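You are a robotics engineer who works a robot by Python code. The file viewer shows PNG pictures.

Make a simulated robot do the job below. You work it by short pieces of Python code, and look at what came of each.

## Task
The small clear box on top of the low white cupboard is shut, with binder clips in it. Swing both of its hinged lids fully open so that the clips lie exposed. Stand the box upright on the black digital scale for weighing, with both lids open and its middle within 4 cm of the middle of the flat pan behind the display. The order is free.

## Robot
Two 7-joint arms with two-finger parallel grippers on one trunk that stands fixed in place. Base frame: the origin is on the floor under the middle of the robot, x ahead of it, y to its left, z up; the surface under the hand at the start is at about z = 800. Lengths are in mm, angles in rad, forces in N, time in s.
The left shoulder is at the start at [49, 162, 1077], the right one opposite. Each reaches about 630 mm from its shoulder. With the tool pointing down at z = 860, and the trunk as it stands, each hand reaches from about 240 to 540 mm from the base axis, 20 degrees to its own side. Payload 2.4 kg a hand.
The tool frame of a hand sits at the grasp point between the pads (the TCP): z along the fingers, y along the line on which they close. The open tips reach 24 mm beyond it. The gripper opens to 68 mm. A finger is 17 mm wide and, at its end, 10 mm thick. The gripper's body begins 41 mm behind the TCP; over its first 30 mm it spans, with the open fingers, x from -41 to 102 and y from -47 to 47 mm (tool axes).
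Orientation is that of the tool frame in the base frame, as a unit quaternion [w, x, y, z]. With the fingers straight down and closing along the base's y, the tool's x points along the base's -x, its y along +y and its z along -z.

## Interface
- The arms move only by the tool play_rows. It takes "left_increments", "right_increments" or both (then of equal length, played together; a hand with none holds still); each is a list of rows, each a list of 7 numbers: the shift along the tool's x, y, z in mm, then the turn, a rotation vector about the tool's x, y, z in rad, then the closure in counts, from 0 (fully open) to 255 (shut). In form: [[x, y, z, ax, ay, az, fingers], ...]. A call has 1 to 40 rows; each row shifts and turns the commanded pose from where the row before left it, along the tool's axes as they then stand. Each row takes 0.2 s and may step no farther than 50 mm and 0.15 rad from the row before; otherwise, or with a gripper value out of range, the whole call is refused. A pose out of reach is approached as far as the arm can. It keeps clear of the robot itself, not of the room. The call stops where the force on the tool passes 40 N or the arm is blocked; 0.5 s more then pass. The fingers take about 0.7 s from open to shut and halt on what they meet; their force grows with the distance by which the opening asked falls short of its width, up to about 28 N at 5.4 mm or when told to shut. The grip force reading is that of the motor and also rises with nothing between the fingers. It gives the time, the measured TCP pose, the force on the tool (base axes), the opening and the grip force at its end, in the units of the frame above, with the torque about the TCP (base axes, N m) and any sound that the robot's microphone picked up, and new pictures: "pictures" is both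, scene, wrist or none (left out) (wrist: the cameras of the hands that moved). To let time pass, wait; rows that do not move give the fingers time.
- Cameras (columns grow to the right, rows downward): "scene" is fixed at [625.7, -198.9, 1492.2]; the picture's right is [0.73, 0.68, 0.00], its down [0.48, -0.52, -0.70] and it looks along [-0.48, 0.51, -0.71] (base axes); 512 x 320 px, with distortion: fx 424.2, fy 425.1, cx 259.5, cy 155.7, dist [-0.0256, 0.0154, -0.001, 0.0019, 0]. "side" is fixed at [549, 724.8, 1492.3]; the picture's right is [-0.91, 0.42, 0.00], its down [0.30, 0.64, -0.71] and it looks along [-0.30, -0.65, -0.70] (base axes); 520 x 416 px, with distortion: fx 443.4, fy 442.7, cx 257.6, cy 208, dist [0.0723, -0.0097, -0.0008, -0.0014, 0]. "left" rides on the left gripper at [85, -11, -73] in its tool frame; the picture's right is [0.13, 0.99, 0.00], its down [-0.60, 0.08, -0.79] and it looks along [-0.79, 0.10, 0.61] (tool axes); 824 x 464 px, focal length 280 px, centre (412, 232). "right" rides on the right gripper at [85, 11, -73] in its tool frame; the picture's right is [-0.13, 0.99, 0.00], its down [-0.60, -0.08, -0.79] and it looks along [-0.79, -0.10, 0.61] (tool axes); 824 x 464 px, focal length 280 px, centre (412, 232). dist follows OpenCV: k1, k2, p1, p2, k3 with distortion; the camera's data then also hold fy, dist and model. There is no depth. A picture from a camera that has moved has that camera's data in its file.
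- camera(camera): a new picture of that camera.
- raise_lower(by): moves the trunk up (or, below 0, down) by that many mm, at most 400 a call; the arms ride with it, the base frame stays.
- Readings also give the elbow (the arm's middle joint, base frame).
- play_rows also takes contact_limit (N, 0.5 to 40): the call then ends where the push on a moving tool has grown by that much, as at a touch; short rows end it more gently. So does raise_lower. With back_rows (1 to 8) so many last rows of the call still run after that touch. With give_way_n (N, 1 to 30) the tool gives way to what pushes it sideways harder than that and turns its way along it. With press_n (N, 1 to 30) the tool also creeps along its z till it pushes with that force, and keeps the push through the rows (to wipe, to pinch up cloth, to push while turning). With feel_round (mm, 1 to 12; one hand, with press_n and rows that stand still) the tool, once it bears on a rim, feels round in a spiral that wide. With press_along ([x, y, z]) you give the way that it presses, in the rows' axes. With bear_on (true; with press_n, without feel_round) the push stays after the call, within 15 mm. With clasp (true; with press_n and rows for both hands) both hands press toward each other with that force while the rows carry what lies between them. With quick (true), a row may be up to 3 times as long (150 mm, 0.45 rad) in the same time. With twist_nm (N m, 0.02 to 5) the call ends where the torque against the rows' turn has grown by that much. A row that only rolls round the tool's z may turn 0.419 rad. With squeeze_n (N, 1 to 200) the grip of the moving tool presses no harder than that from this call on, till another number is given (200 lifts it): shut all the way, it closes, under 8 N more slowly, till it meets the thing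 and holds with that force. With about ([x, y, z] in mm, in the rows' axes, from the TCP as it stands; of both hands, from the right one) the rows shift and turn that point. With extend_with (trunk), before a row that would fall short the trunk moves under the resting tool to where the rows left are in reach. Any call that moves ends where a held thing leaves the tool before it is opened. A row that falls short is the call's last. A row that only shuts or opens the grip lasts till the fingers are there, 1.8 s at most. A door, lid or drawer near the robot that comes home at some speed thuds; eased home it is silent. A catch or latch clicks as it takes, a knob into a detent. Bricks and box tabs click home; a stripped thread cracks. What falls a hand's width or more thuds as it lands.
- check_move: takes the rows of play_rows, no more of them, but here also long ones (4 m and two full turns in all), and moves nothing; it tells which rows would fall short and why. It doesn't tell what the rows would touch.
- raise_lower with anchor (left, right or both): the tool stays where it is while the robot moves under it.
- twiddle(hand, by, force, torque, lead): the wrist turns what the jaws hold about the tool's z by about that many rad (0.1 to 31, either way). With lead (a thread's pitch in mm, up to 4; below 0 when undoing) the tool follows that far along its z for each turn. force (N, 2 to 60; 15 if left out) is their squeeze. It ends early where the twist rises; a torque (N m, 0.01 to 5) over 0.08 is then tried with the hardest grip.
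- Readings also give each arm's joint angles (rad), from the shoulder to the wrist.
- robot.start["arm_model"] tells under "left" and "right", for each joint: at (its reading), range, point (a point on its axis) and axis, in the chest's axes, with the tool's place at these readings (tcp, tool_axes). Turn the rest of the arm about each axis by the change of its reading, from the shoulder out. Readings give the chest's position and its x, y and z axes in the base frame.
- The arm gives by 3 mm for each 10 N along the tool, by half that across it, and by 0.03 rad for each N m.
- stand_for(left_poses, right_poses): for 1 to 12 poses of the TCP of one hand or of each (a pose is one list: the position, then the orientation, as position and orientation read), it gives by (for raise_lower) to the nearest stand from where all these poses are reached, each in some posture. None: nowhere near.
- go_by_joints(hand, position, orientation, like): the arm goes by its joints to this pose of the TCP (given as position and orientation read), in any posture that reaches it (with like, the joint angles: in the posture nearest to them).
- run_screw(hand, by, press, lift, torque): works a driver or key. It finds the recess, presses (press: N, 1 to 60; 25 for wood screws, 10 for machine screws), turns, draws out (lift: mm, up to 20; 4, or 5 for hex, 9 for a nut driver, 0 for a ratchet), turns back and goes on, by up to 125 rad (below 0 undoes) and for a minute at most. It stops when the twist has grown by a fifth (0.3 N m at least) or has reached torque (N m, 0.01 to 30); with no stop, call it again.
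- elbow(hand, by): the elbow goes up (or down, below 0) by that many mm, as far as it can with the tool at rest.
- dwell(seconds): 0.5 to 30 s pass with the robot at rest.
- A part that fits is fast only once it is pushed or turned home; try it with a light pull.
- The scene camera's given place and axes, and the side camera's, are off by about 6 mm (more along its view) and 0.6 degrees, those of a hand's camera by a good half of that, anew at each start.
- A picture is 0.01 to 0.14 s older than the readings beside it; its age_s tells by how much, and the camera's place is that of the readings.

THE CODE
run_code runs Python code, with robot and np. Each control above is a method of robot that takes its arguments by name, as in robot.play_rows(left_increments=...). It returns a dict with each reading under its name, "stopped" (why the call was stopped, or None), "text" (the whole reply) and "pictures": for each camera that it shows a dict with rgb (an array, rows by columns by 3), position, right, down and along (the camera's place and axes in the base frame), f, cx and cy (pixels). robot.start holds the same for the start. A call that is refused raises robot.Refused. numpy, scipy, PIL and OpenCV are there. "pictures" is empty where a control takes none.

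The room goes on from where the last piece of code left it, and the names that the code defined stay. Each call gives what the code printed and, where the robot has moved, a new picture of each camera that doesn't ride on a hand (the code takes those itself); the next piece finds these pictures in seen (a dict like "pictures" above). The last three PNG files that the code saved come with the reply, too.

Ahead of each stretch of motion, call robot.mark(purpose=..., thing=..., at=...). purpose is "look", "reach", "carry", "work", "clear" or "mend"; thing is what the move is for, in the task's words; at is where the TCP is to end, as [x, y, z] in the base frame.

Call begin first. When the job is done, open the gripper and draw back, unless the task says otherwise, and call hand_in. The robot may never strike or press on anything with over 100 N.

Request:
begin()

```text
The code runs in /workdir/runs/start0.
time: 0.0
left_position: [235.5, 347.2, 1079.8]
left_orientation: [-0.001, 0.001, 1.0, -0.002]
left_ft_force: [-0.5, 0.2, 0.2]
left_ft_torque: [0.01, 0.0, -0.01]
left_opening: 68.0
left_grasp_force: 0.1
left_joint angles: [0.637, 1.969, -0.066, 1.904, 2.075, -1.878, 0.293]
left_elbow: [26.4, 382.8, 1170.0]
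right_position: [325.3, 41.0, 1162.8]
right_orientation: [0.0, 0.0, 1.0, 0.001]
right_ft_force: [-0.2, -0.2, 0.0]
right_ft_torque: [0.0, -0.02, 0.01]
right_opening: 67.9
right_grasp_force: 0.1
right_joint angles: [2.334, 0.014, -1.372, 1.082, -1.051, 2.009, -1.887]
right_elbow: [237.6, -139.4, 1227.6]
trunk travel left (down, up): [-292.0, 558.0]
chest position: [34.2, 3.0, 1078.7]
chest axes: [[0.9924, -0.0005, -0.1231], [0.0002, 1.0, -0.0024], [0.1231, 0.0024, 0.9924]]
at 0 s; pictures: scene, side
```

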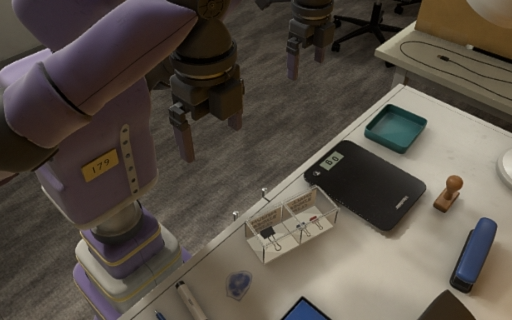

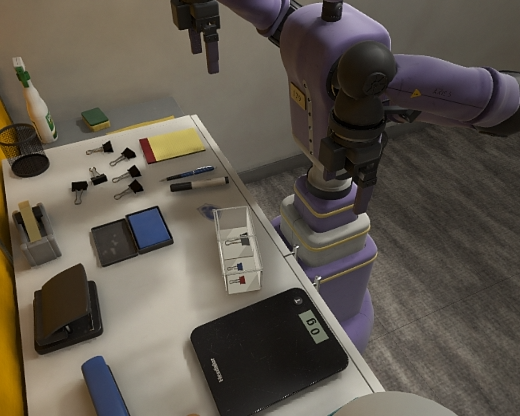

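```python
from PIL import Image
import cv2
print(robot.start.keys())
print(robot.start['arm_model'])
P={}
for c in ['scene','side','left','right']:
    r=robot.camera(camera=c)
    P[c]=r['pictures'][c]
    print(c,{k:v for k,v in P[c].items() if k!='rgb'})
def crop(p,box,s,name):
    im=Image.fromarray(p['rgb']).crop(box)
    im=im.resize((im.width*s,im.height*s),Image.BICUBIC); im.save(name)
crop(P['scene'],(230,165,360,275),8,'a.png')
crop(P['side'],(190,190,290,310),8,'b.png')
Image.fromarray(np.vstack([P['left']['rgb'],P['right']['rgb']])).save('c.png')
```

```text
dict_keys(['stopped', 'text', 'time', 'left_position', 'left_orientation', 'left_ft_force', 'left_ft_torque', 'left_opening', 'left_grasp_force', 'left_joint angles', 'left_elbow', 'right_position', 'right_orientation', 'right_ft_force', 'right_ft_torque', 'right_opening', 'right_grasp_force', 'right_joint angles', 'right_elbow', 'trunk travel left (down, up)', 'chest position', 'chest axes', 'pictures', 'arm_model'])
{'left': {'at': [0.63635, 1.96838, -0.06702, 1.90433, 2.07485, -1.87797, 0.29374], 'range': [[-1.15192, 2.96706], [-0.40143, 2.56563], [-2.56563, 2.56563], [0.03491, 2.51327], [-2.86234, 2.86234], [-2.00713, 2.00713], [-3.00197, 3.00197]], 'point': [[15.7, 98.5, 0.2], [15.6, 159.6, 0.3], [-1.0, 225.7, 22.8], [-17.8, 380.6, 89.5], [44.9, 384.0, 131.2], [175.0, 342.3, 193.3], [181.9, 342.5, 138.8]], 'axis': [[0.0003, -1.0, -0.0024], [0.8019, -0.0012, 0.5974], [0.2316, -0.9212, -0.3127], [0.4957, 0.3884, -0.7768], [-0.8667, 0.278, -0.4141], [-0.2877, -0.9569, -0.0402], [-0.1263, -0.0037, 0.992]], 'slides': [False, False, False, False, False, False, False], 'tcp': [196.0, 342.9, 28.7], 'tool_axes': [[-0.992, 0.0009, -0.1263], [0.0005, 1.0, 0.0038], [0.1263, 0.0037, -0.992]]}, 'right': {'at': [2.33281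, 0.01326, -1.372, 1.08193, -1.05086, 2.00852, -1.88705], 'range': [[-1.15192, 2.96706], [-0.40143, 2.56563], [-2.56563, 2.56563], [0.03491, 2.51327], [-2.86234, 2.86234], [-2.00713, 2.00713], [-3.00197, 3.00197]], 'point': [[15.7, -103.7, -0.3], [15.7, -164.8, -0.4], [67.5, -165.9, 49.3], [184.8, -142.7, 169.4], [219.0, -94.5, 216.1], [252.8, 34.4, 285.4], [259.8, 34.7, 230.8]], 'axis': [[0.0003, -1.0, -0.0024], [0.6932, 0.0019, -0.7207], [0.7207, -0.0147, 0.6931], [-0.6814, -0.1994, 0.7042], [0.2256, 0.8581, 0.4612], [-0.9428, 0.3116, -0.1186], [0.1267, 0.0058, -0.9919]], 'slides': [False, False, False, False, False, False, False], 'tcp': [273.9, 35.4, 120.7], 'tool_axes': [[-0.9919, 0.0005, -0.1267], [-0.0002, 1.0, 0.0058], [0.1267, 0.0058, -0.9919]]}}
scene {'position': array([ 625.7, -198.9, 1492.2]), 'right': array([0.7326, 0.6807, 0.    ]), 'down': array([ 0.4842, -0.5211, -0.7028]), 'along': array([-0.4784,  0.5149, -0.7114]), 'f': 424.2, 'cx': 259.5, 'cy': 155.7, 'fy': 425.1, 'dist': array([-0.0256,  0.0154, -0.001 ,  0.0019,  0.    ]), 'model': 'radial', 'age_s': 0.126}
side {'position': array([ 549. ,  724.8, 1492.3]), 'right': array([-0.9065,  0.4222,  0.    ]), 'down': array([ 0.2965,  0.6366, -0.712 ]), 'along': array([-0.3006, -0.6454, -0.7022]), 'f': 443.4, 'cx': 257.6, 'cy': 208.0, 'fy': 442.7, 'dist': array([ 0.0723, -0.0097, -0.0008, -0.0014,  0.    ]), 'model': 'radial', 'age_s': 0.116}
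left {'position': array([ 151.7,  337.1, 1153.6]), 'right': array([-0.1291,  0.9917, -0.0012]), 'down': array([0.605 , 0.0797, 0.7922]), 'along': array([ 0.7857,  0.1016, -0.6102]), 'f': 280.4, 'cx': 412.0, 'cy': 232.0, 'age_s': 0.108}
right {'position': array([ 239.4,   52.3, 1235.2]), 'right': array([0.1306, 0.9914, 0.0025]), 'down': array([ 0.604 , -0.0816,  0.7928]), 'along': array([ 0.7862, -0.1021, -0.6095]), 'f': 280.4, 'cx': 412.0, 'cy': 232.0, 'age_s': 0.122}
at 0 s; pictures: a.png, b.png, c.png
```

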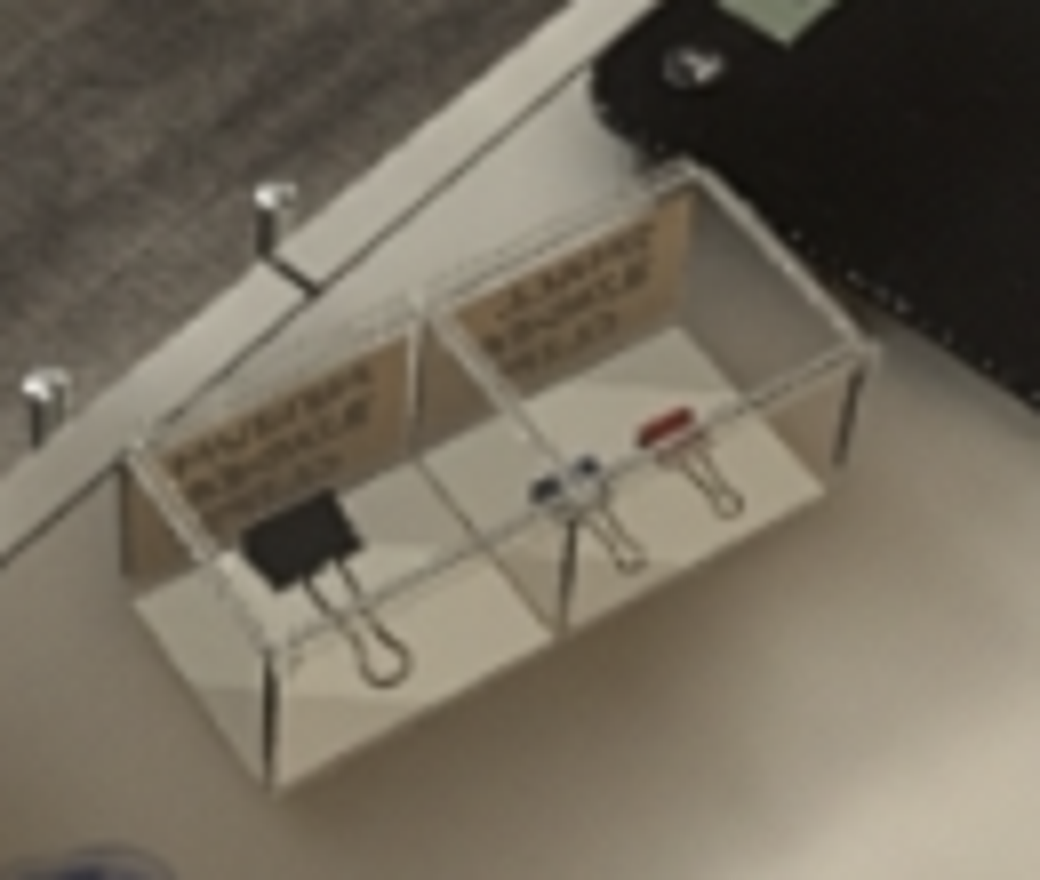

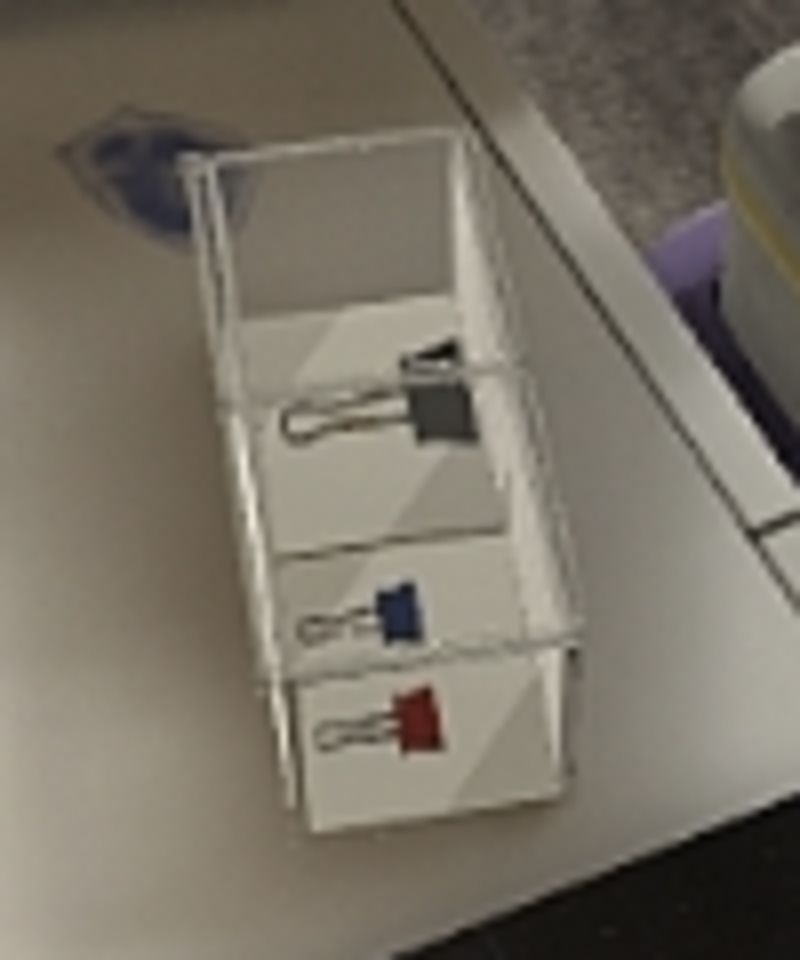

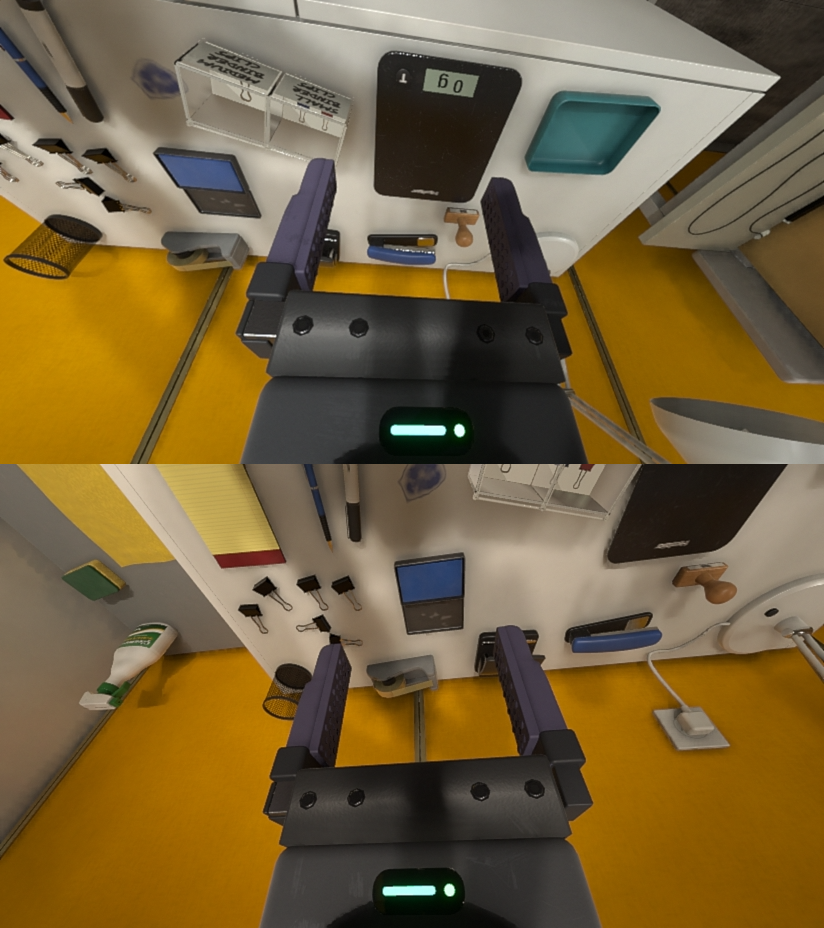

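```python
def crop(p,box,s,name,rot=False):
    im=Image.fromarray(p['rgb']).crop(box)
    im=im.resize((im.width*s,im.height*s),Image.LANCZOS)
    if rot: im=im.rotate(180)
    im.save(name)
crop(P['left'],(165,30,365,175),6,'a.png')
crop(P['right'],(460,0,620,70),7,'b.png')
crop(P['left'],(350,30,550,220),5,'c.png')
```

```text
at 0 s; pictures: a.png, b.png, c.png
```

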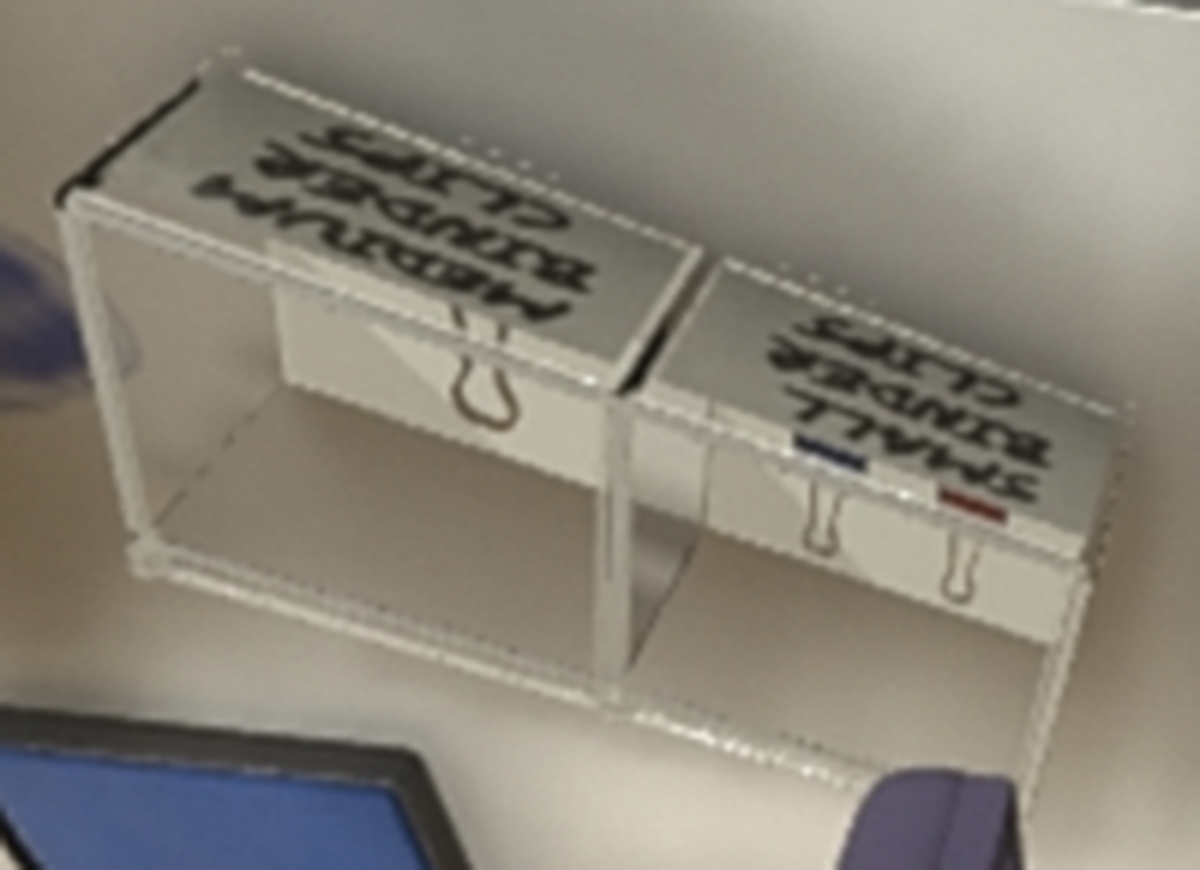

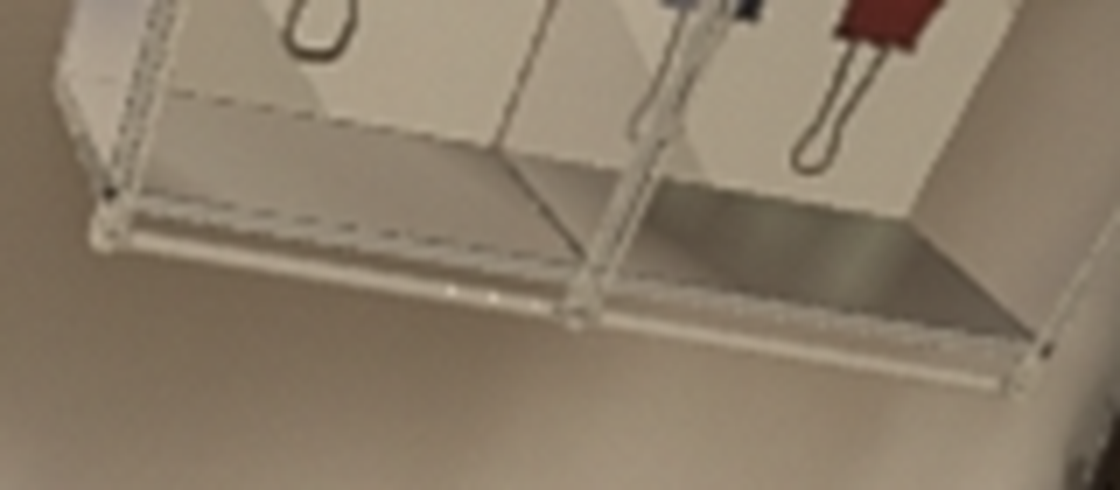

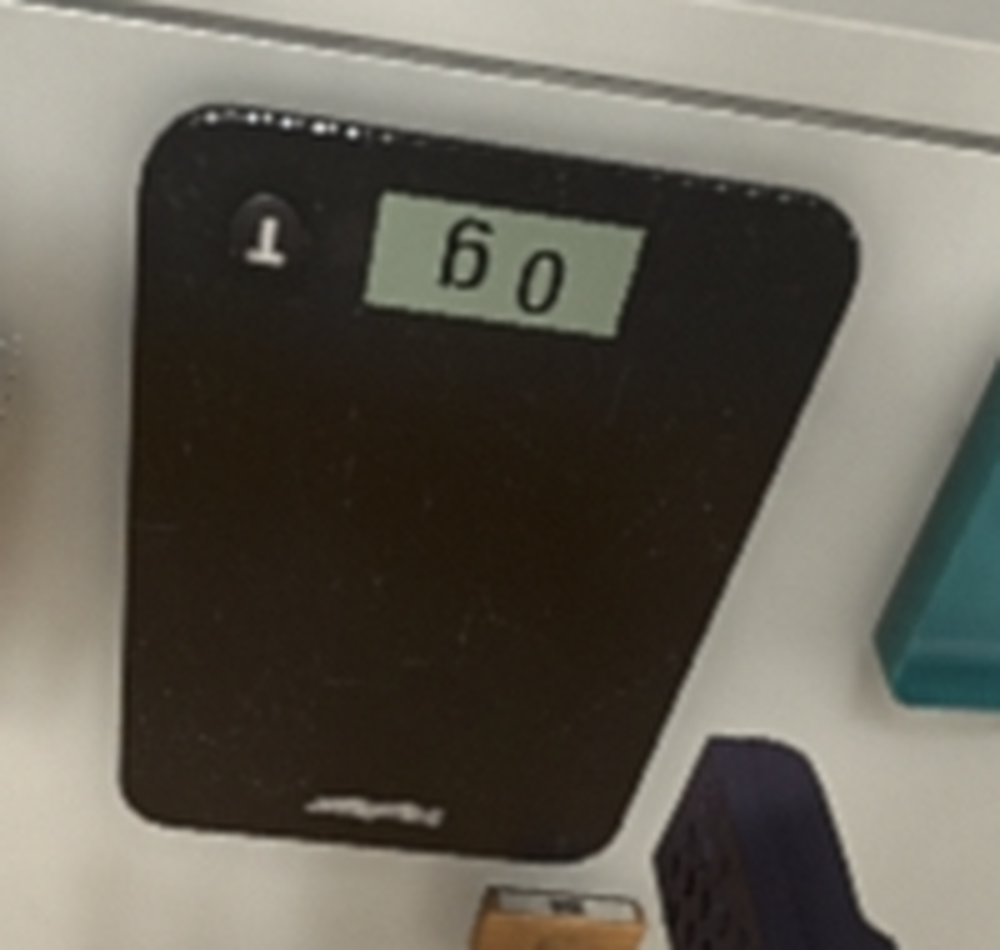

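```python
def ray(p,u,v):
    fx=p['f']; fy=p.get('fy',fx)
    if 'dist' in p:
        K=np.array([[fx,0,p['cx']],[0,fy,p['cy']],[0,0,1]])
        x,y=cv2.undistortPoints(np.array([[[u,v]]],float),K,np.array(p['dist']))[0,0]
    else: x,y=(u-p['cx'])/fx,(v-p['cy'])/fy
    d=np.array(p['right'])*x+np.array(p['down'])*y+np.array(p['along'])
    return np.array(p['position'],float),d/np.linalg.norm(d)
def proj(p,X):
    X=np.atleast_2d(X)-np.array(p['position'])
    c=np.stack([X@np.array(p['right']),X@np.array(p['down']),X@np.array(p['along'])],1)
    fx=p['f']; fy=p.get('fy',fx)
    K=np.array([[fx,0,p['cx']],[0,fy,p['cy']],[0,0,1]])
    uv,_=cv2.projectPoints(c,np.zeros(3),np.zeros(3),K,np.array(p.get('dist',np.zeros(5)),float))
    return uv[:,0]
def tri(obs):
    A=np.zeros((3,3));b=np.zeros(3);R=[]
    for p,u,v in obs:
        o,d=ray(p,u,v);M=np.eye(3)-np.outer(d,d);A+=M;b+=M@o;R.append((o,M))
    X=np.linalg.solve(A,b)
    return X.round(1),[round(float(np.linalg.norm(M@(X-o))),1) for o,M in R]
def onz(p,u,v,z):
    o,d=ray(p,u,v);return (o+d*(z-o[2])/d[2]).round(1)
sc=lambda u,v:(P['scene'],230+u/8-.5,165+v/8-.5)
sd=lambda u,v:(P['side'],190+u/8-.5,190+v/8-.5)
lf=lambda u,v:(P['left'],165+u/6-.5,30+v/6-.5)
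rt=lambda u,v:(P['right'],460+u/7-.5,0+v/7-.5)
print('top front right',tri([sc(130,450),sd(465,132),lf(65,200)]))
print('top front left',tri([sc(690,170),sd(570,640),lf(1088,575)]))
print('top front mid',tri([sc(420,305),sd(515,368),lf(620,395)]))
print('hinge right',tri([sc(285,655),sd(188,165),lf(140,560),rt(105,235)]))
print('hinge mid',tri([sd(225,410),lf(612,700),rt(578,312)]))
print('hinge left',tri([sc(872,350),sd(265,685),rt(1018,385)]))
print('bot back right',tri([sc(275,795),sd(240,320),lf(285,380)]))
print('bot back left',tri([sc(825,490),sd(312,832),rt(908,218)]))
print('bot front left',tri([sc(675,325),sd(560,795)]))
print('bot front right',tri([sc(135,603),sd(452,295)]))
crop(P['scene'],(290,125,440,245),7,'a.png')
crop(P['side'],(180,275,360,416),6,'b.png')
```

```text
top front right (array([293.8, 123.5, 855.9]), [1.7, 2.4, 2.6])
top front left (array([338. , 281.8, 855.1]), [5.4, 2.0, 5.3])
top front mid (array([315.3, 202.4, 854.7]), [3.0, 1.8, 3.3])
hinge right (array([360.8, 106.9, 859.2]), [4.4, 2.7, 1.2, 3.3])
hinge mid (array([383.7, 187.8, 858.3]), [2.0, 2.4, 1.8])
hinge left (array([403.8, 265.1, 856.2]), [4.7, 2.0, 4.3])
bot back right (array([354.2, 107.4, 795.8]), [2.1, 3.0, 3.1])
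bot back left (array([397.6, 266.3, 795.5]), [4.7, 2.2, 4.9])
bot front left (array([336.7, 279.8, 790.9]), [1.1, 1.1])
bot front right (array([294.4, 121.9, 792.8]), [1.6, 1.6])
at 0 s; pictures: a.png, b.png
```

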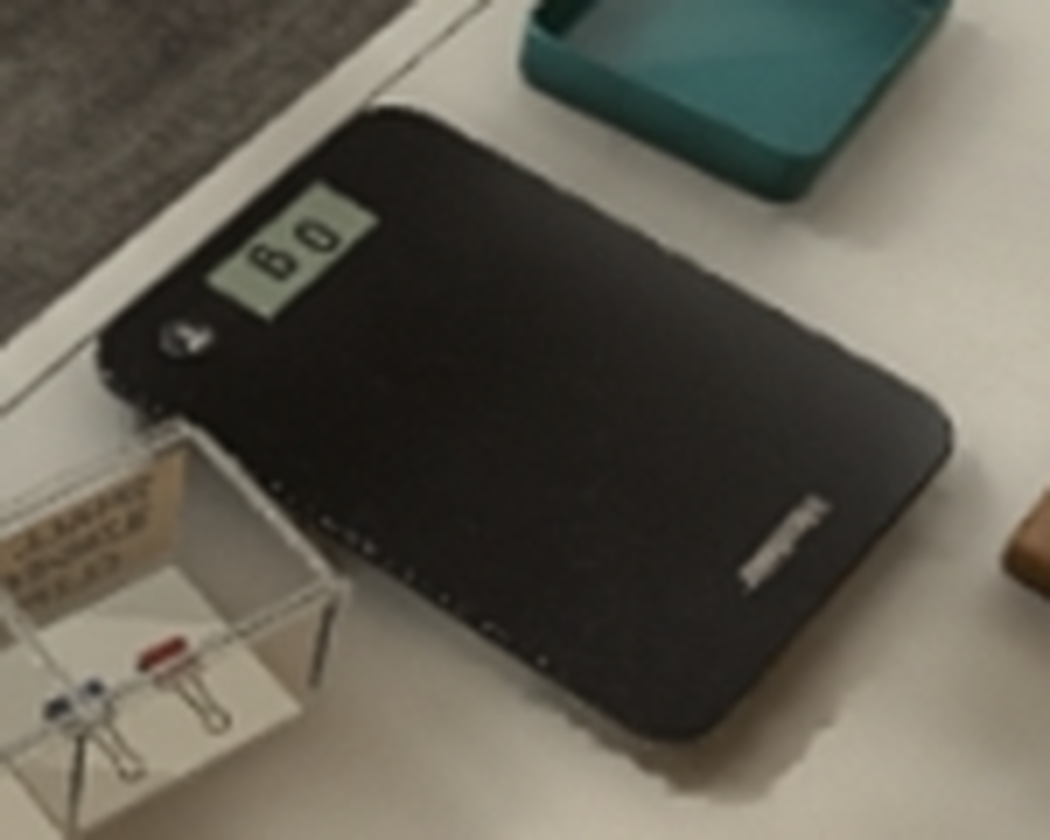

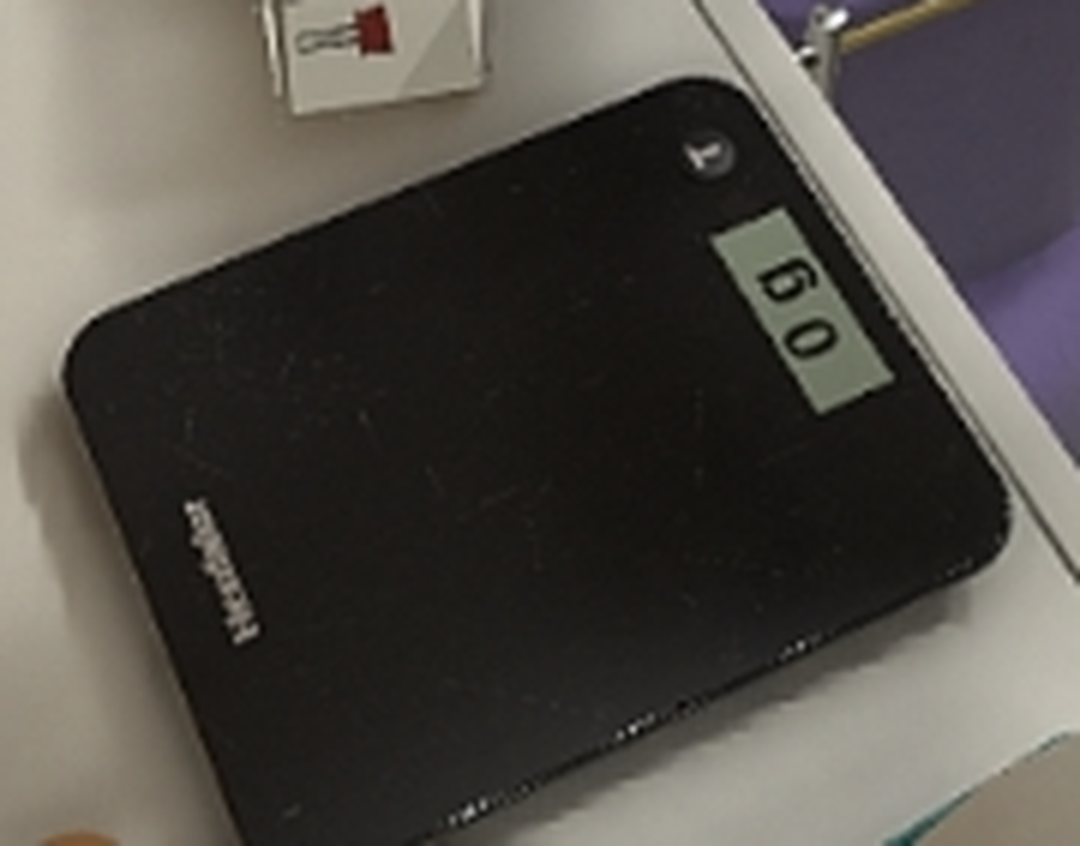

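```python
sc2=lambda u,v:(P['scene'],290+u/7-.5,125+v/7-.5)
sd2=lambda u,v:(P['side'],180+u/6-.5,275+v/6-.5)
lf2=lambda u,v:(P['left'],350+u/5-.5,30+v/5-.5)
print('disp FR',tri([sc2(205,277),sd2(780,207),lf2(383,192)]))
print('disp FL',tri([sc2(320,183),sd2(893,378),lf2(645,228)]))
print('disp BR',tri([sc2(268,320),sd2(711,237),lf2(364,303)]))
print('disp BL',tri([sc2(380,218),sd2(821,414),lf2(616,338)]))
print('T',tri([sc2(187,338),sd2(710,155),lf2(267,238)]))
print('logo',tri([sc2(785,543),sd2(220,572),lf2(375,810),(P['right'],672,80.5)]))
for uv in [(138,200),(122,770),(210,105),(800,190),(850,300),(625,830),(170,825),(560,860)]:
    print(uv,onz(*lf2(*uv),812))
for uv in [(660,82),(100,318),(65,395),(240,840),(760,105),(1005,490),(975,575),(430,835)]:
    print(uv,onz(*sd2(*uv),812))
crop(P['scene'],(0,0,512,320),3,'a.png')
crop(P['side'],(0,0,520,416),3,'b.png')
crop(P['left'],(0,0,824,464),2,'c.png',True)
```

```text
disp FR (array([283.2, 368.2, 811.7]), [4.0, 1.5, 4.2])
disp FL (array([283. , 429.2, 811. ]), [4.2, 2.5, 4.5])
disp BR (array([307.7, 368. , 811.3]), [4.3, 2.8, 4.8])
disp BL (array([307.3, 429.8, 811.6]), [5.1, 3.0, 5.5])
T (array([294.9, 343.5, 812.6]), [4.4, 3.0, 5.0])
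logo (array([472.9, 399.9, 812.9]), [6.3, 3.7, 3.2, 3.5])
(138, 200) [295.8 315.4 812. ]
(122, 770) [471.1 315.6 812. ]
(210, 105) [274.5 330.3 812. ]
(800, 190) [274.3 464.1 812. ]
(850, 300) [296.2 485.9 812. ]
(625, 830) [476.3 486.6 812. ]
(170, 825) [494.2 332.4 812. ]
(560, 860) [493.6 468.5 812. ]
(660, 82) [293.4 315.4 812. ]
(100, 318) [475.6 319.1 812. ]
(65, 395) [492.2 337.5 812. ]
(240, 840) [491.  468.2 812. ]
(760, 105) [269.7 335.6 812. ]
(1005, 490) [271.  471.1 812. ]
(975, 575) [291.3 487.7 812. ]
(430, 835) [448.5 487.  812. ]
at 0 s; pictures: a.png, b.png, c.png
```

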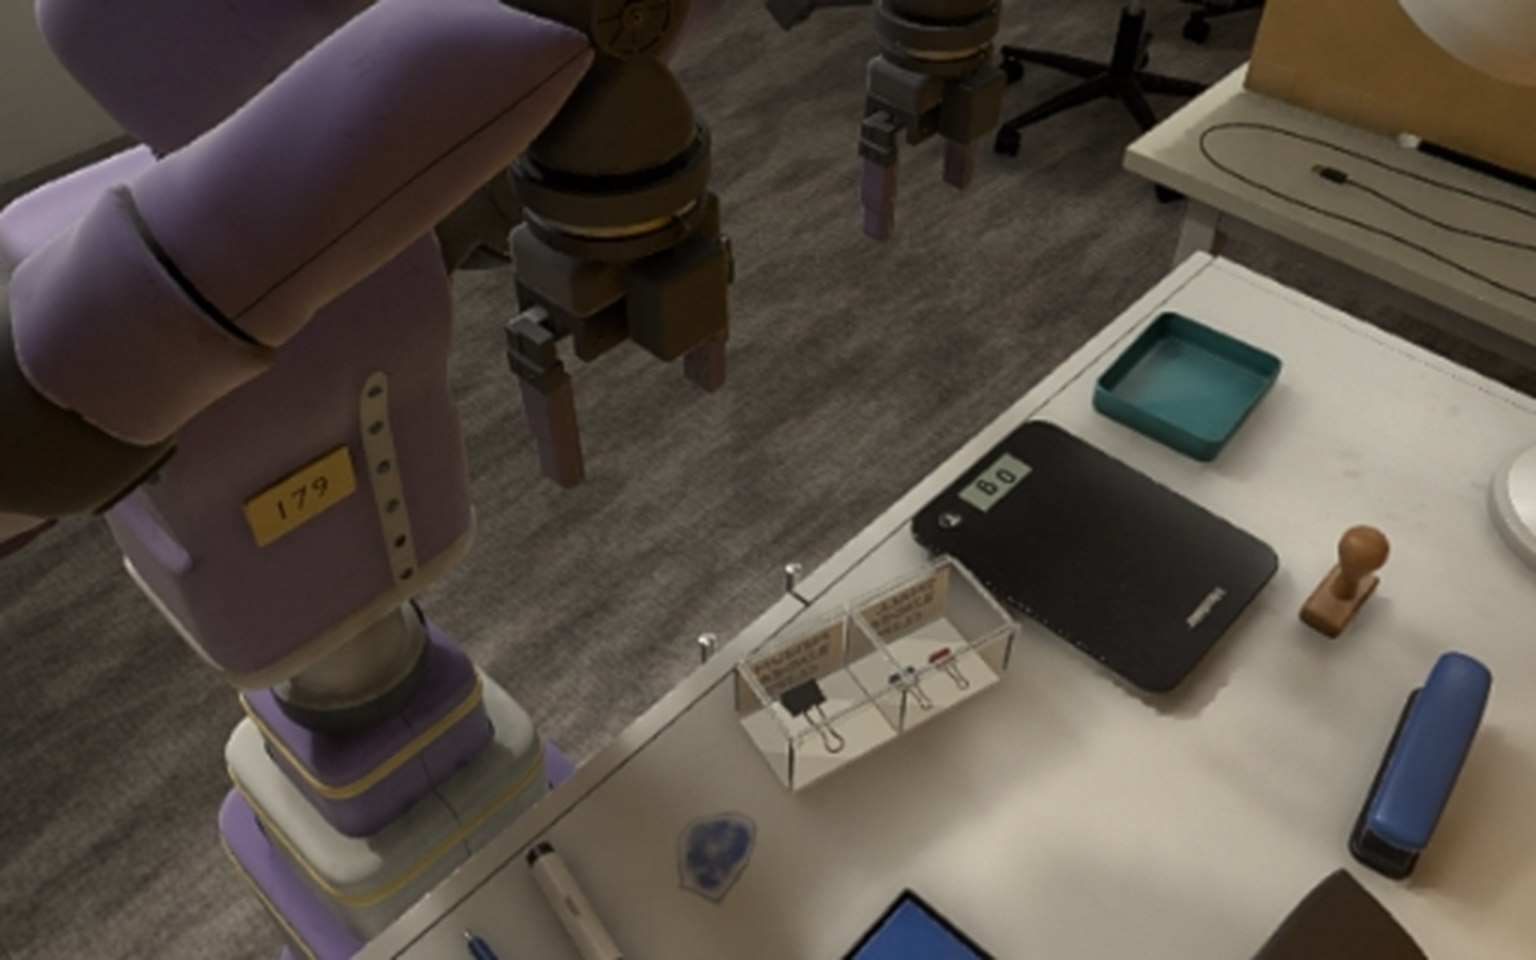

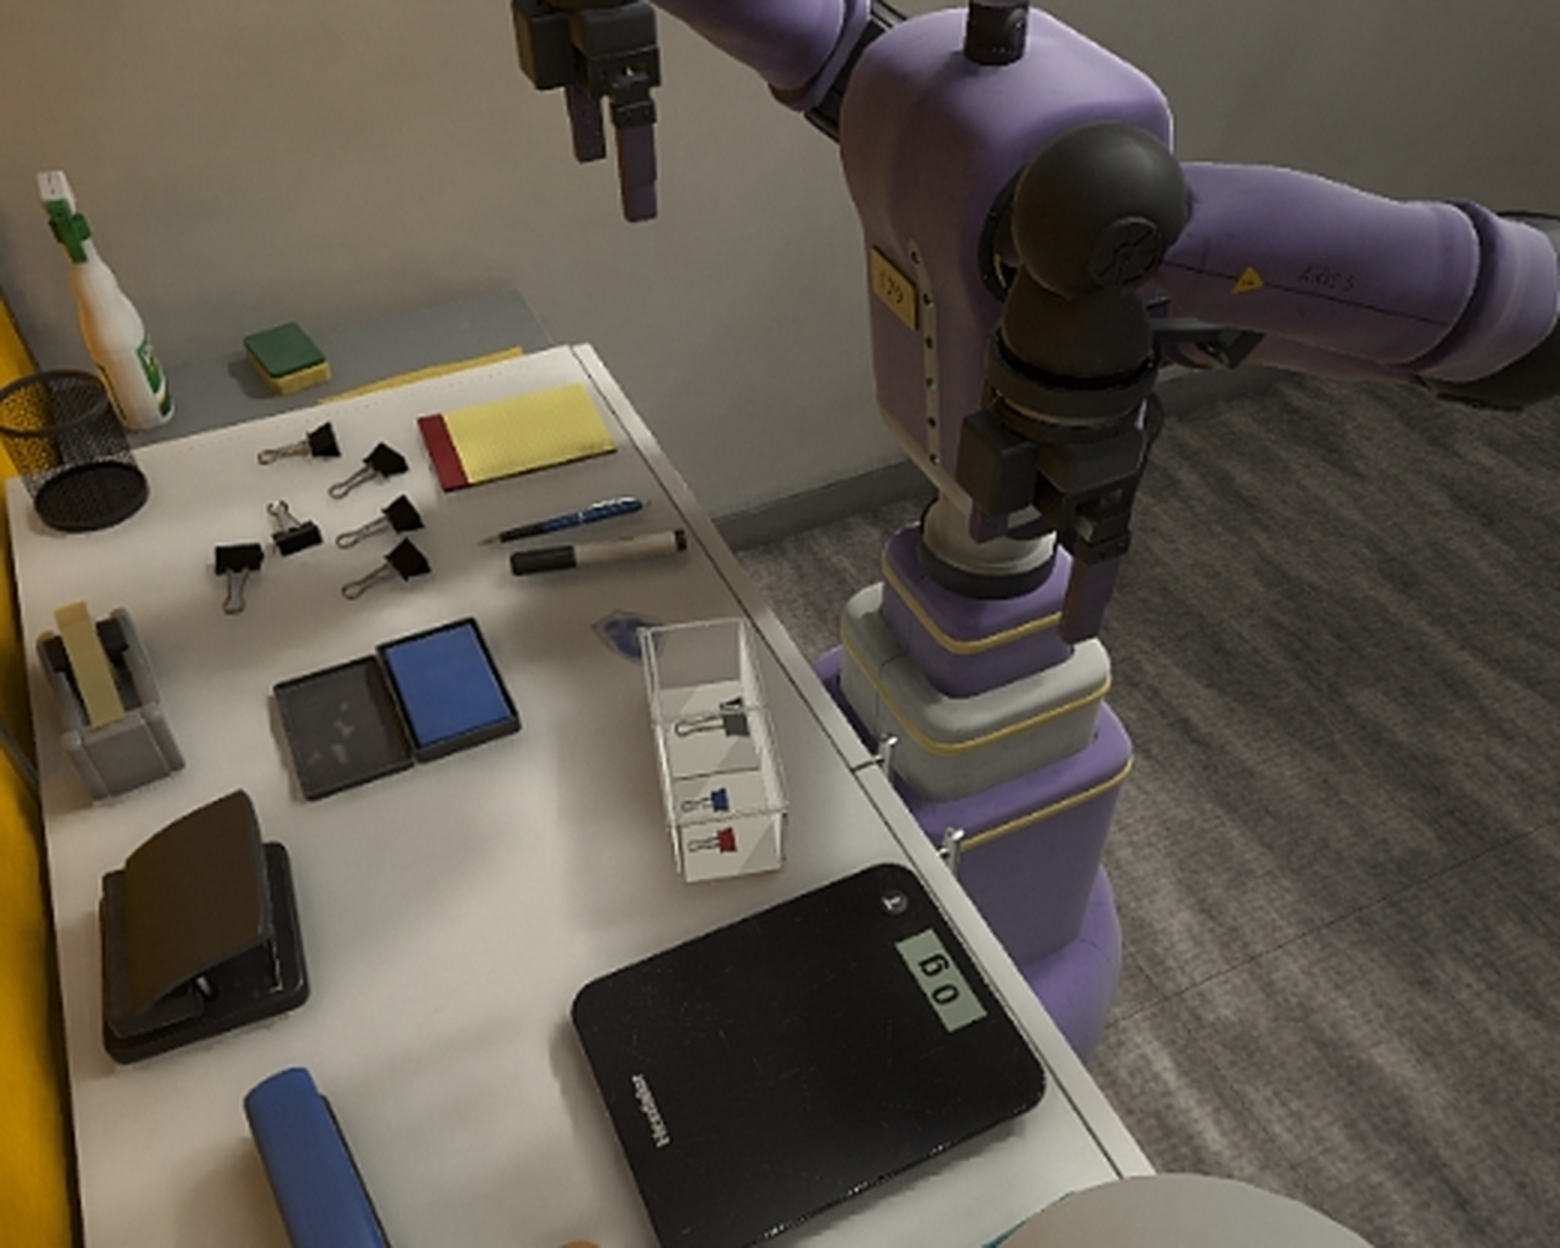

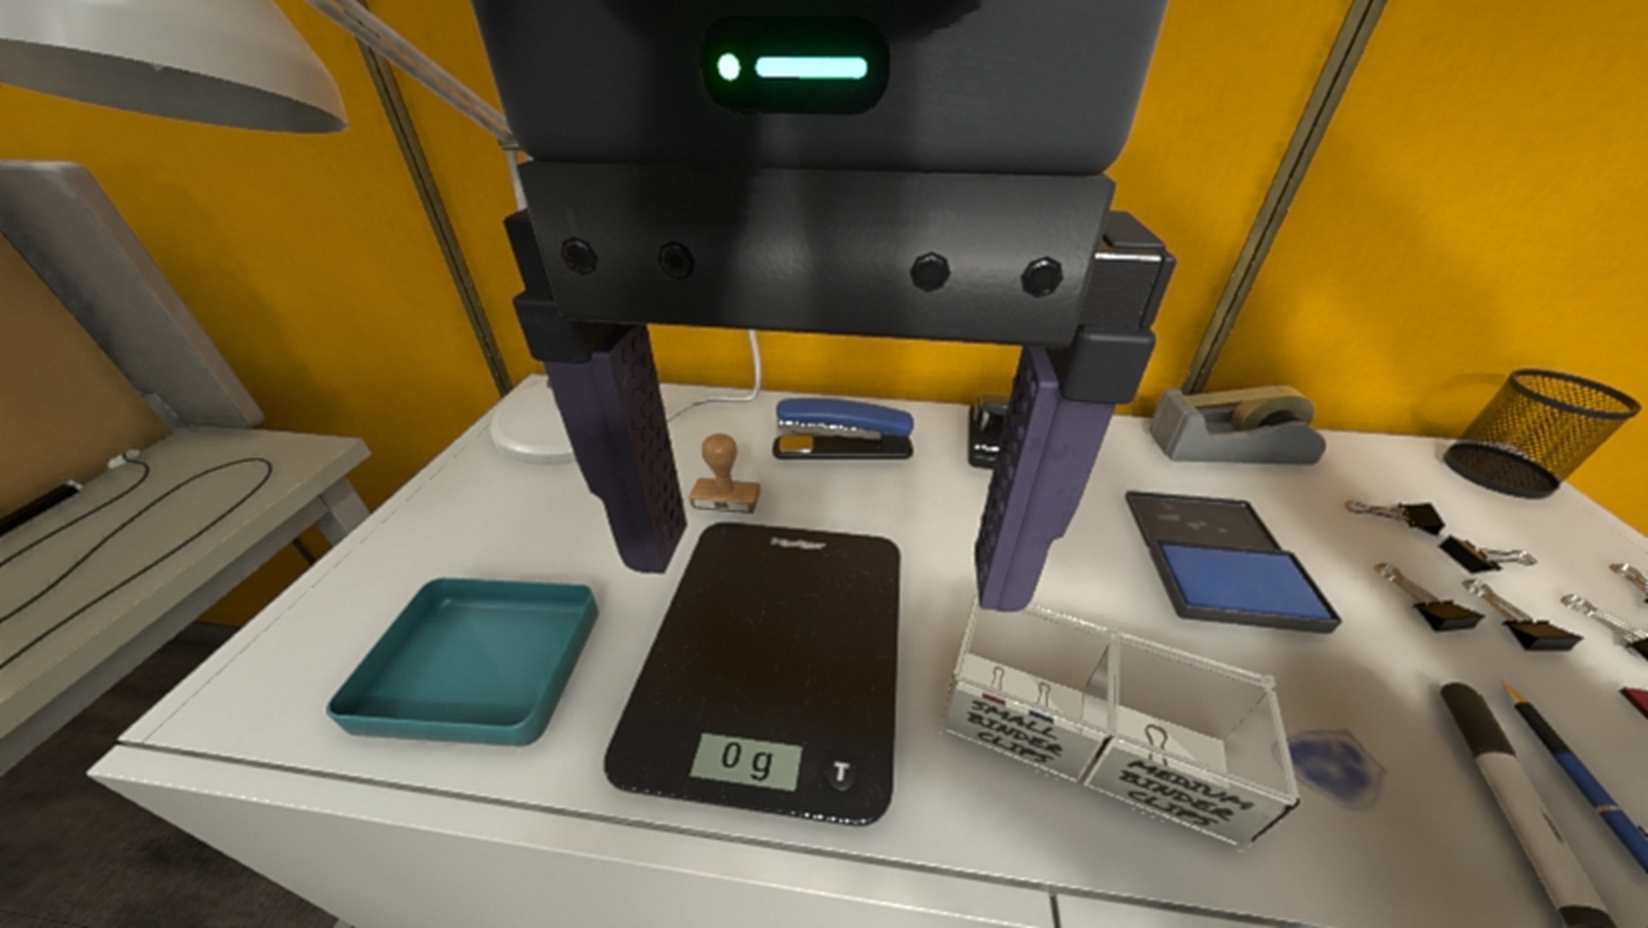

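```python
from scipy.spatial.transform import Rotation as Rot, Slerp
def q2R(q): return Rot.from_quat([q[1],q[2],q[3],q[0]])
def R2q(R):
    x,y,z,w=R.as_quat(); return [float(w),float(x),float(y),float(z)]
def ori(yaw,tilt):
    t=np.radians(tilt)
    M=np.array([[-np.cos(t),0,np.sin(t)],[0,1,0],[-np.sin(t),0,-np.cos(t)]])
    return Rot.from_euler('z',yaw,degrees=True)*Rot.from_matrix(M)
def rows_from(p0,R0,poses):
    rows=[];p=np.array(p0,float);R=R0
    for pn,Rn,g in poses:
        d=R.inv().apply(np.array(pn)-p); rv=(R.inv()*Rn).as_rotvec()
        rows.append([*map(float,d),*map(float,rv),float(g)]); p=np.array(pn,float);R=Rn
    return rows
def seg(p0,R0,p1,R1,g,n,ease=True):
    sl=Slerp([0,1],Rot.concatenate([R0,R1])); out=[]
    for i in range(1,n+1):
        s=i/n
        if ease: s=0.5*s+0.5*(3*s*s-2*s**3)
        out.append((np.array(p0)+(np.array(p1)-np.array(p0))*s,sl(min(s,1)),g))
    return out
# cupboard edge, handles
L=lambda u,v:(P['left'],823.5-u/2,463.5-v/2)
print('edge',onz(*L(90,772),793),onz(*L(600,868),793),onz(*L(120,742),793),onz(*L(1052,885),793))
print('handles',tri([(P['scene'],707/3,640/3),(P['side'],889/3,740/3)]),tri([(P['scene'],793/3,570/3),(P['side'],955/3,833/3)]))
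# lamp rim: rays
for uv in [(345,125),(170,115),(0,78),(0,52),(160,68),(300,105)]:
    o,d=ray(*L(*uv)); print(uv,[(o+d*t).round() for t in (300,400,500)])
for uv in [(1000,1240),(1080,1190),(1200,1178),(1320,1200),(1400,1245)]:
    print(uv,[onz(P['side'],uv[0]/3,uv[1]/3,z) for z in (1100,1150,1200)])
for uv in [(1402,2),(1450,55),(1530,82)]:
    print(uv,[onz(P['scene'],uv[0]/3,uv[1]/3,z) for z in (1100,1150,1200)])
yaw=-15.3
U=np.array([np.cos(np.radians(yaw)),np.sin(np.radians(yaw)),0]);V=np.array([-U[1],U[0],0]);Z=np.array([0,0,1.])
F=np.array([315.5,202.4,855])
p0=np.array(robot.start['left_position']);R0=q2R(robot.start['left_orientation'])
for tilt in (35,45,55):
    R1=ori(yaw,tilt)
    poses=[(F-U*55+Z*70,R1,0),(F-U*25+Z*3,R1,0),(F+U*0+Z*55,R1,0),(F+U*60+Z*70,R1,0),(F+U*32+Z*0,ori(yaw,20),0),([400,400,900],ori(0,20),0)]
    print(tilt,robot.check_move(left_increments=rows_from(p0,R0,poses))['text'])
    print(robot.stand_for(left_poses=[[*map(float,p),*R2q(R)] for p,R,g in poses])['text'])
```

```text
edge [249.3 802.8 793. ] [242.4 470.8 793. ] [267.5 805.  793. ] [266.3 228.4 793. ]
handles (array([201.1, 180.1, 739. ]), [0.8, 0.8]) (array([200.6, 273.4, 737.9]), [1.7, 1.7])
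(345, 125) [array([ 368.,  544., 1126.]), array([ 440.,  612., 1117.]), array([ 511.,  681., 1107.])]
(170, 115) [array([ 335.,  574., 1132.]), array([ 396.,  653., 1125.]), array([ 457.,  731., 1117.])]
(0, 78) [array([ 311.,  591., 1143.]), array([ 364.,  676., 1139.]), array([ 417.,  760., 1136.])]
(0, 52) [array([ 314.,  589., 1149.]), array([ 368.,  673., 1147.]), array([ 422.,  757., 1145.])]
(160, 68) [array([ 338.,  572., 1144.]), array([ 401.,  650., 1141.]), array([ 463.,  728., 1138.])]
(300, 105) [array([ 361.,  551., 1133.]), array([ 430.,  623., 1126.]), array([ 500.,  694., 1119.])]
(1000, 1240) [array([ 427.6,  616.6, 1100. ]), array([ 443.1,  630.4, 1150. ]), array([ 458.6,  644.2, 1200. ])]
(1080, 1190) [array([ 399.1,  614.4, 1100. ]), array([ 418.2,  628.5, 1150. ]), array([ 437.3,  642.6, 1200. ])]
(1200, 1178) [array([ 365.3,  625.9, 1100. ]), array([ 388.8,  638.5, 1150. ]), array([ 412.2,  651.1, 1200. ])]
(1320, 1200) [array([ 338.1,  644.8, 1100. ]), array([ 365.,  655., 1150.]), array([ 391.9,  665.2, 1200. ])]
(1400, 1245) [array([ 326.5,  663.3, 1100. ]), array([ 354.9,  671.1, 1150. ]), array([ 383.2,  678.9, 1200. ])]
(1402, 2) [array([ 370.5,  699.6, 1100. ]), array([ 403.,  585., 1150.]), array([ 435.6,  470.5, 1200. ])]
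(1450, 55) [array([ 424.9,  648.4, 1100. ]), array([ 450.5,  540.3, 1150. ]), array([ 476.1,  432.3, 1200. ])]
(1530, 82) [array([ 475.5,  648.3, 1100. ]), array([ 494.7,  540.3, 1150. ]), array([ 513.8,  432.3, 1200. ])]
35 left hand would fall short: row 1, 2, 3 (row 1: joint 4 at its end (1 is at the shoulder); short by 75.0 mm and 0.262 rad; another posture of the arm reaches the last pose; with extend_with the robot looks for a place from which the rows are in reach)
by: 100.0
45 left hand would fall short: row 1, 2, 3, 4 (row 1: joint 4 at its end (1 is at the shoulder); short by 88.0 mm and 0.367 rad; another posture of the arm reaches the last pose; with extend_with the robot looks for a place from which the rows are in reach)
by: 100.0
55 left hand would fall short: row 1, 2, 3, 4, 5 (row 1: joint 4 at its end (1 is at the shoulder); short by 98.0 mm and 0.471 rad; another posture of the arm reaches the last pose; with extend_with the robot looks for a place from which the rows are in reach)
by: 100.0
at 0 s; pictures: scene, side
```

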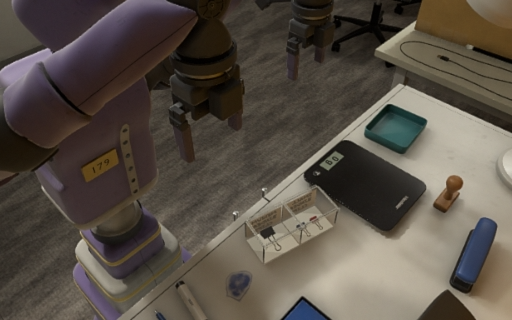

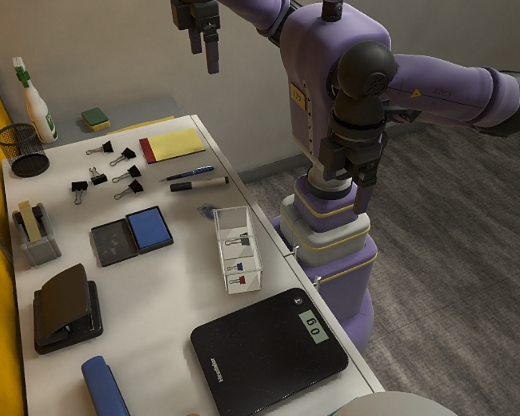

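```python
robot.mark(purpose="reach",thing="hinged lids of the small clear box",at=[float(x) for x in (F-U*25)])
r=robot.raise_lower(by=140,anchor='left')
print(r['text'])
p0=np.array(r['left_position']);R0=q2R(r['left_orientation'])
for tilt in (40,45,50,55):
    R1=ori(yaw,tilt)
    poses=[(F-U*15+Z*100,ori(yaw,15),0),(F-U*45+Z*30,R1,0),(F-U*25+Z*-5,R1,0),(F+U*0+Z*55,R1,0),(F+U*60+Z*70,R1,0),(F+U*32+Z*0,ori(yaw,25),0),([400,400,900],ori(0,25),0),([400,400,865],ori(0,25),0)]
    print(tilt,robot.check_move(left_increments=rows_from(p0,R0,poses))['text'])
P2={c:robot.camera(camera=c)['pictures'][c] for c in ['left','right']}
Image.fromarray(np.vstack([P2['left']['rgb'],P2['right']['rgb']])).save('c.png')
```

```text
time: 2.6
left_position: [236.7, 347.1, 1078.8]
left_orientation: [-0.001, 0.001, 1.0, -0.002]
left_ft_force: [1.0, -0.2, -0.4]
left_ft_torque: [-0.02, 0.01, 0.03]
left_opening: 68.0
left_grasp_force: 0.1
left_joint angles: [0.689, 1.864, -0.681, 2.114, 1.761, -1.431, 0.347]
left_elbow: [16.2, 395.0, 1271.6]
right_position: [324.7, 40.0, 1303.7]
right_orientation: [-0.001, 0.0, 1.0, 0.0]
right_ft_force: [-0.3, 0.0, 0.1]
right_ft_torque: [0.0, -0.01, -0.01]
right_opening: 67.9
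right_grasp_force: 0.1
right_joint angles: [2.269, -0.023, -1.426, 0.97, -1.065, 2.007, -1.986]
right_elbow: [221.3, -128.3, 1367.2]
trunk travel left (down, up): [-432.0, 418.0]
chest position: [16.6, 2.8, 1218.5]
chest axes: [[0.9985, -0.0001, -0.0544], [0.0, 1.0, -0.0025], [0.0544, 0.0025, 0.9985]]
40 every row is in reach
45 every row is in reach
50 every row is in reach
55 every row is in reach
at 3 s; pictures: scene, side, c.png
```

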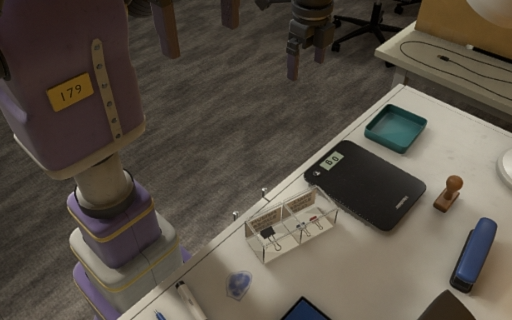

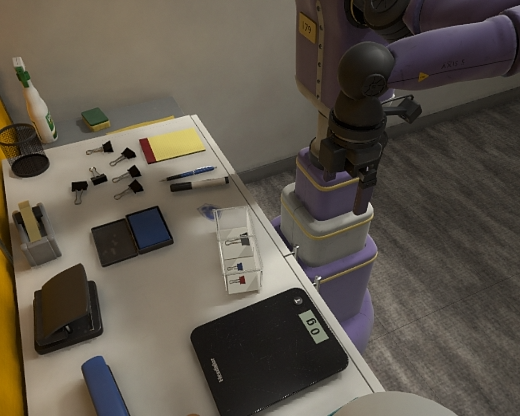

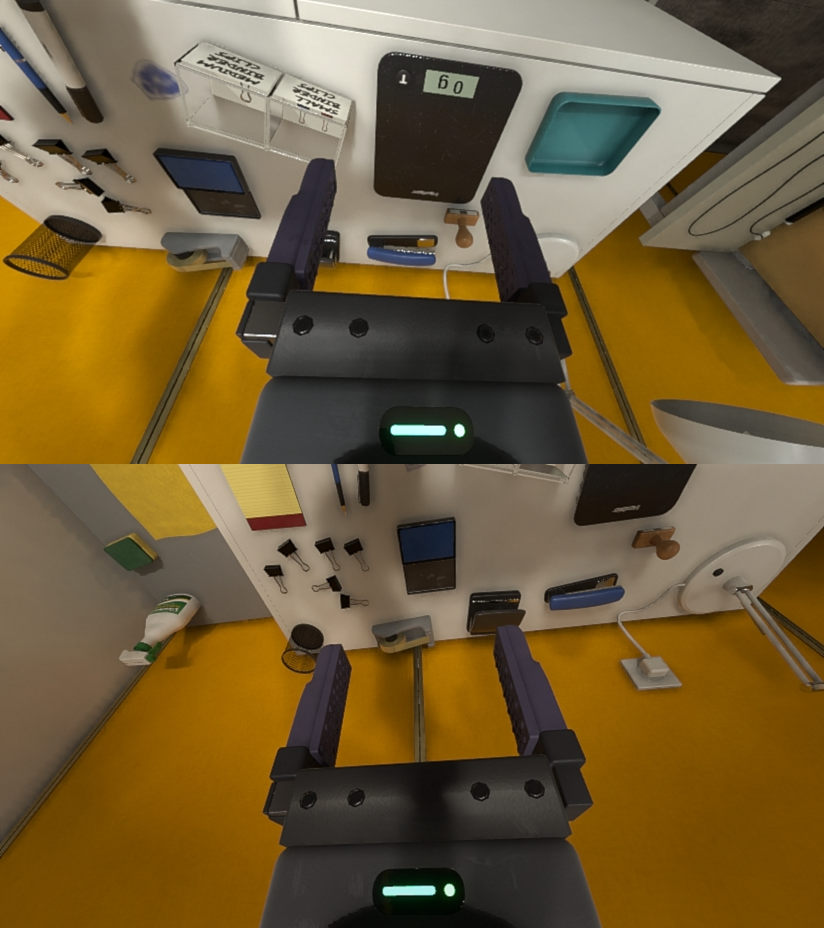

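```python
cur={'p':p0,'R':R0}
def play(poses,**kw):
    rows=rows_from(cur['p'],cur['R'],poses)
    r=robot.play_rows(left_increments=rows,**kw)
    cur['p']=np.array(r['left_position']);cur['R']=q2R(r['left_orientation'])
    print('stopped',r['stopped'],'t',r['time'],'pos',r['left_position'],'want',np.round(poses[-1][0],1),'F',r['left_ft_force'],'T',r['left_ft_torque'],'open',r['left_opening'],r['left_grasp_force'],'q',r['left_joint angles'])
    for l in r['text'].splitlines():
        if not l.startswith(('left_','right_','chest','trunk','time')): print(l)
    return r
def shot(c='left'): return robot.camera(camera=c)['pictures'][c]
r=play(seg(cur['p'],cur['R'],F-U*12+Z*58,ori(yaw,18),0,10))
A1=shot()
crop(A1,(0,0,824,464),2,'c.png',True)
```

```text
stopped None t 5.8 pos [301.7, 206.2, 913.8] want [303.9 205.6 913. ] F [-0.4, 0.2, -0.2] T [0.0, 0.02, 0.0] open 68.0 0.1 q [0.461, 1.145, -0.897, 2.154, 0.798, -1.194, 0.677]
left joints allow a turn about the tool's z of: [3.84, -3.491]
at 6 s; pictures: scene, side, c.png
```

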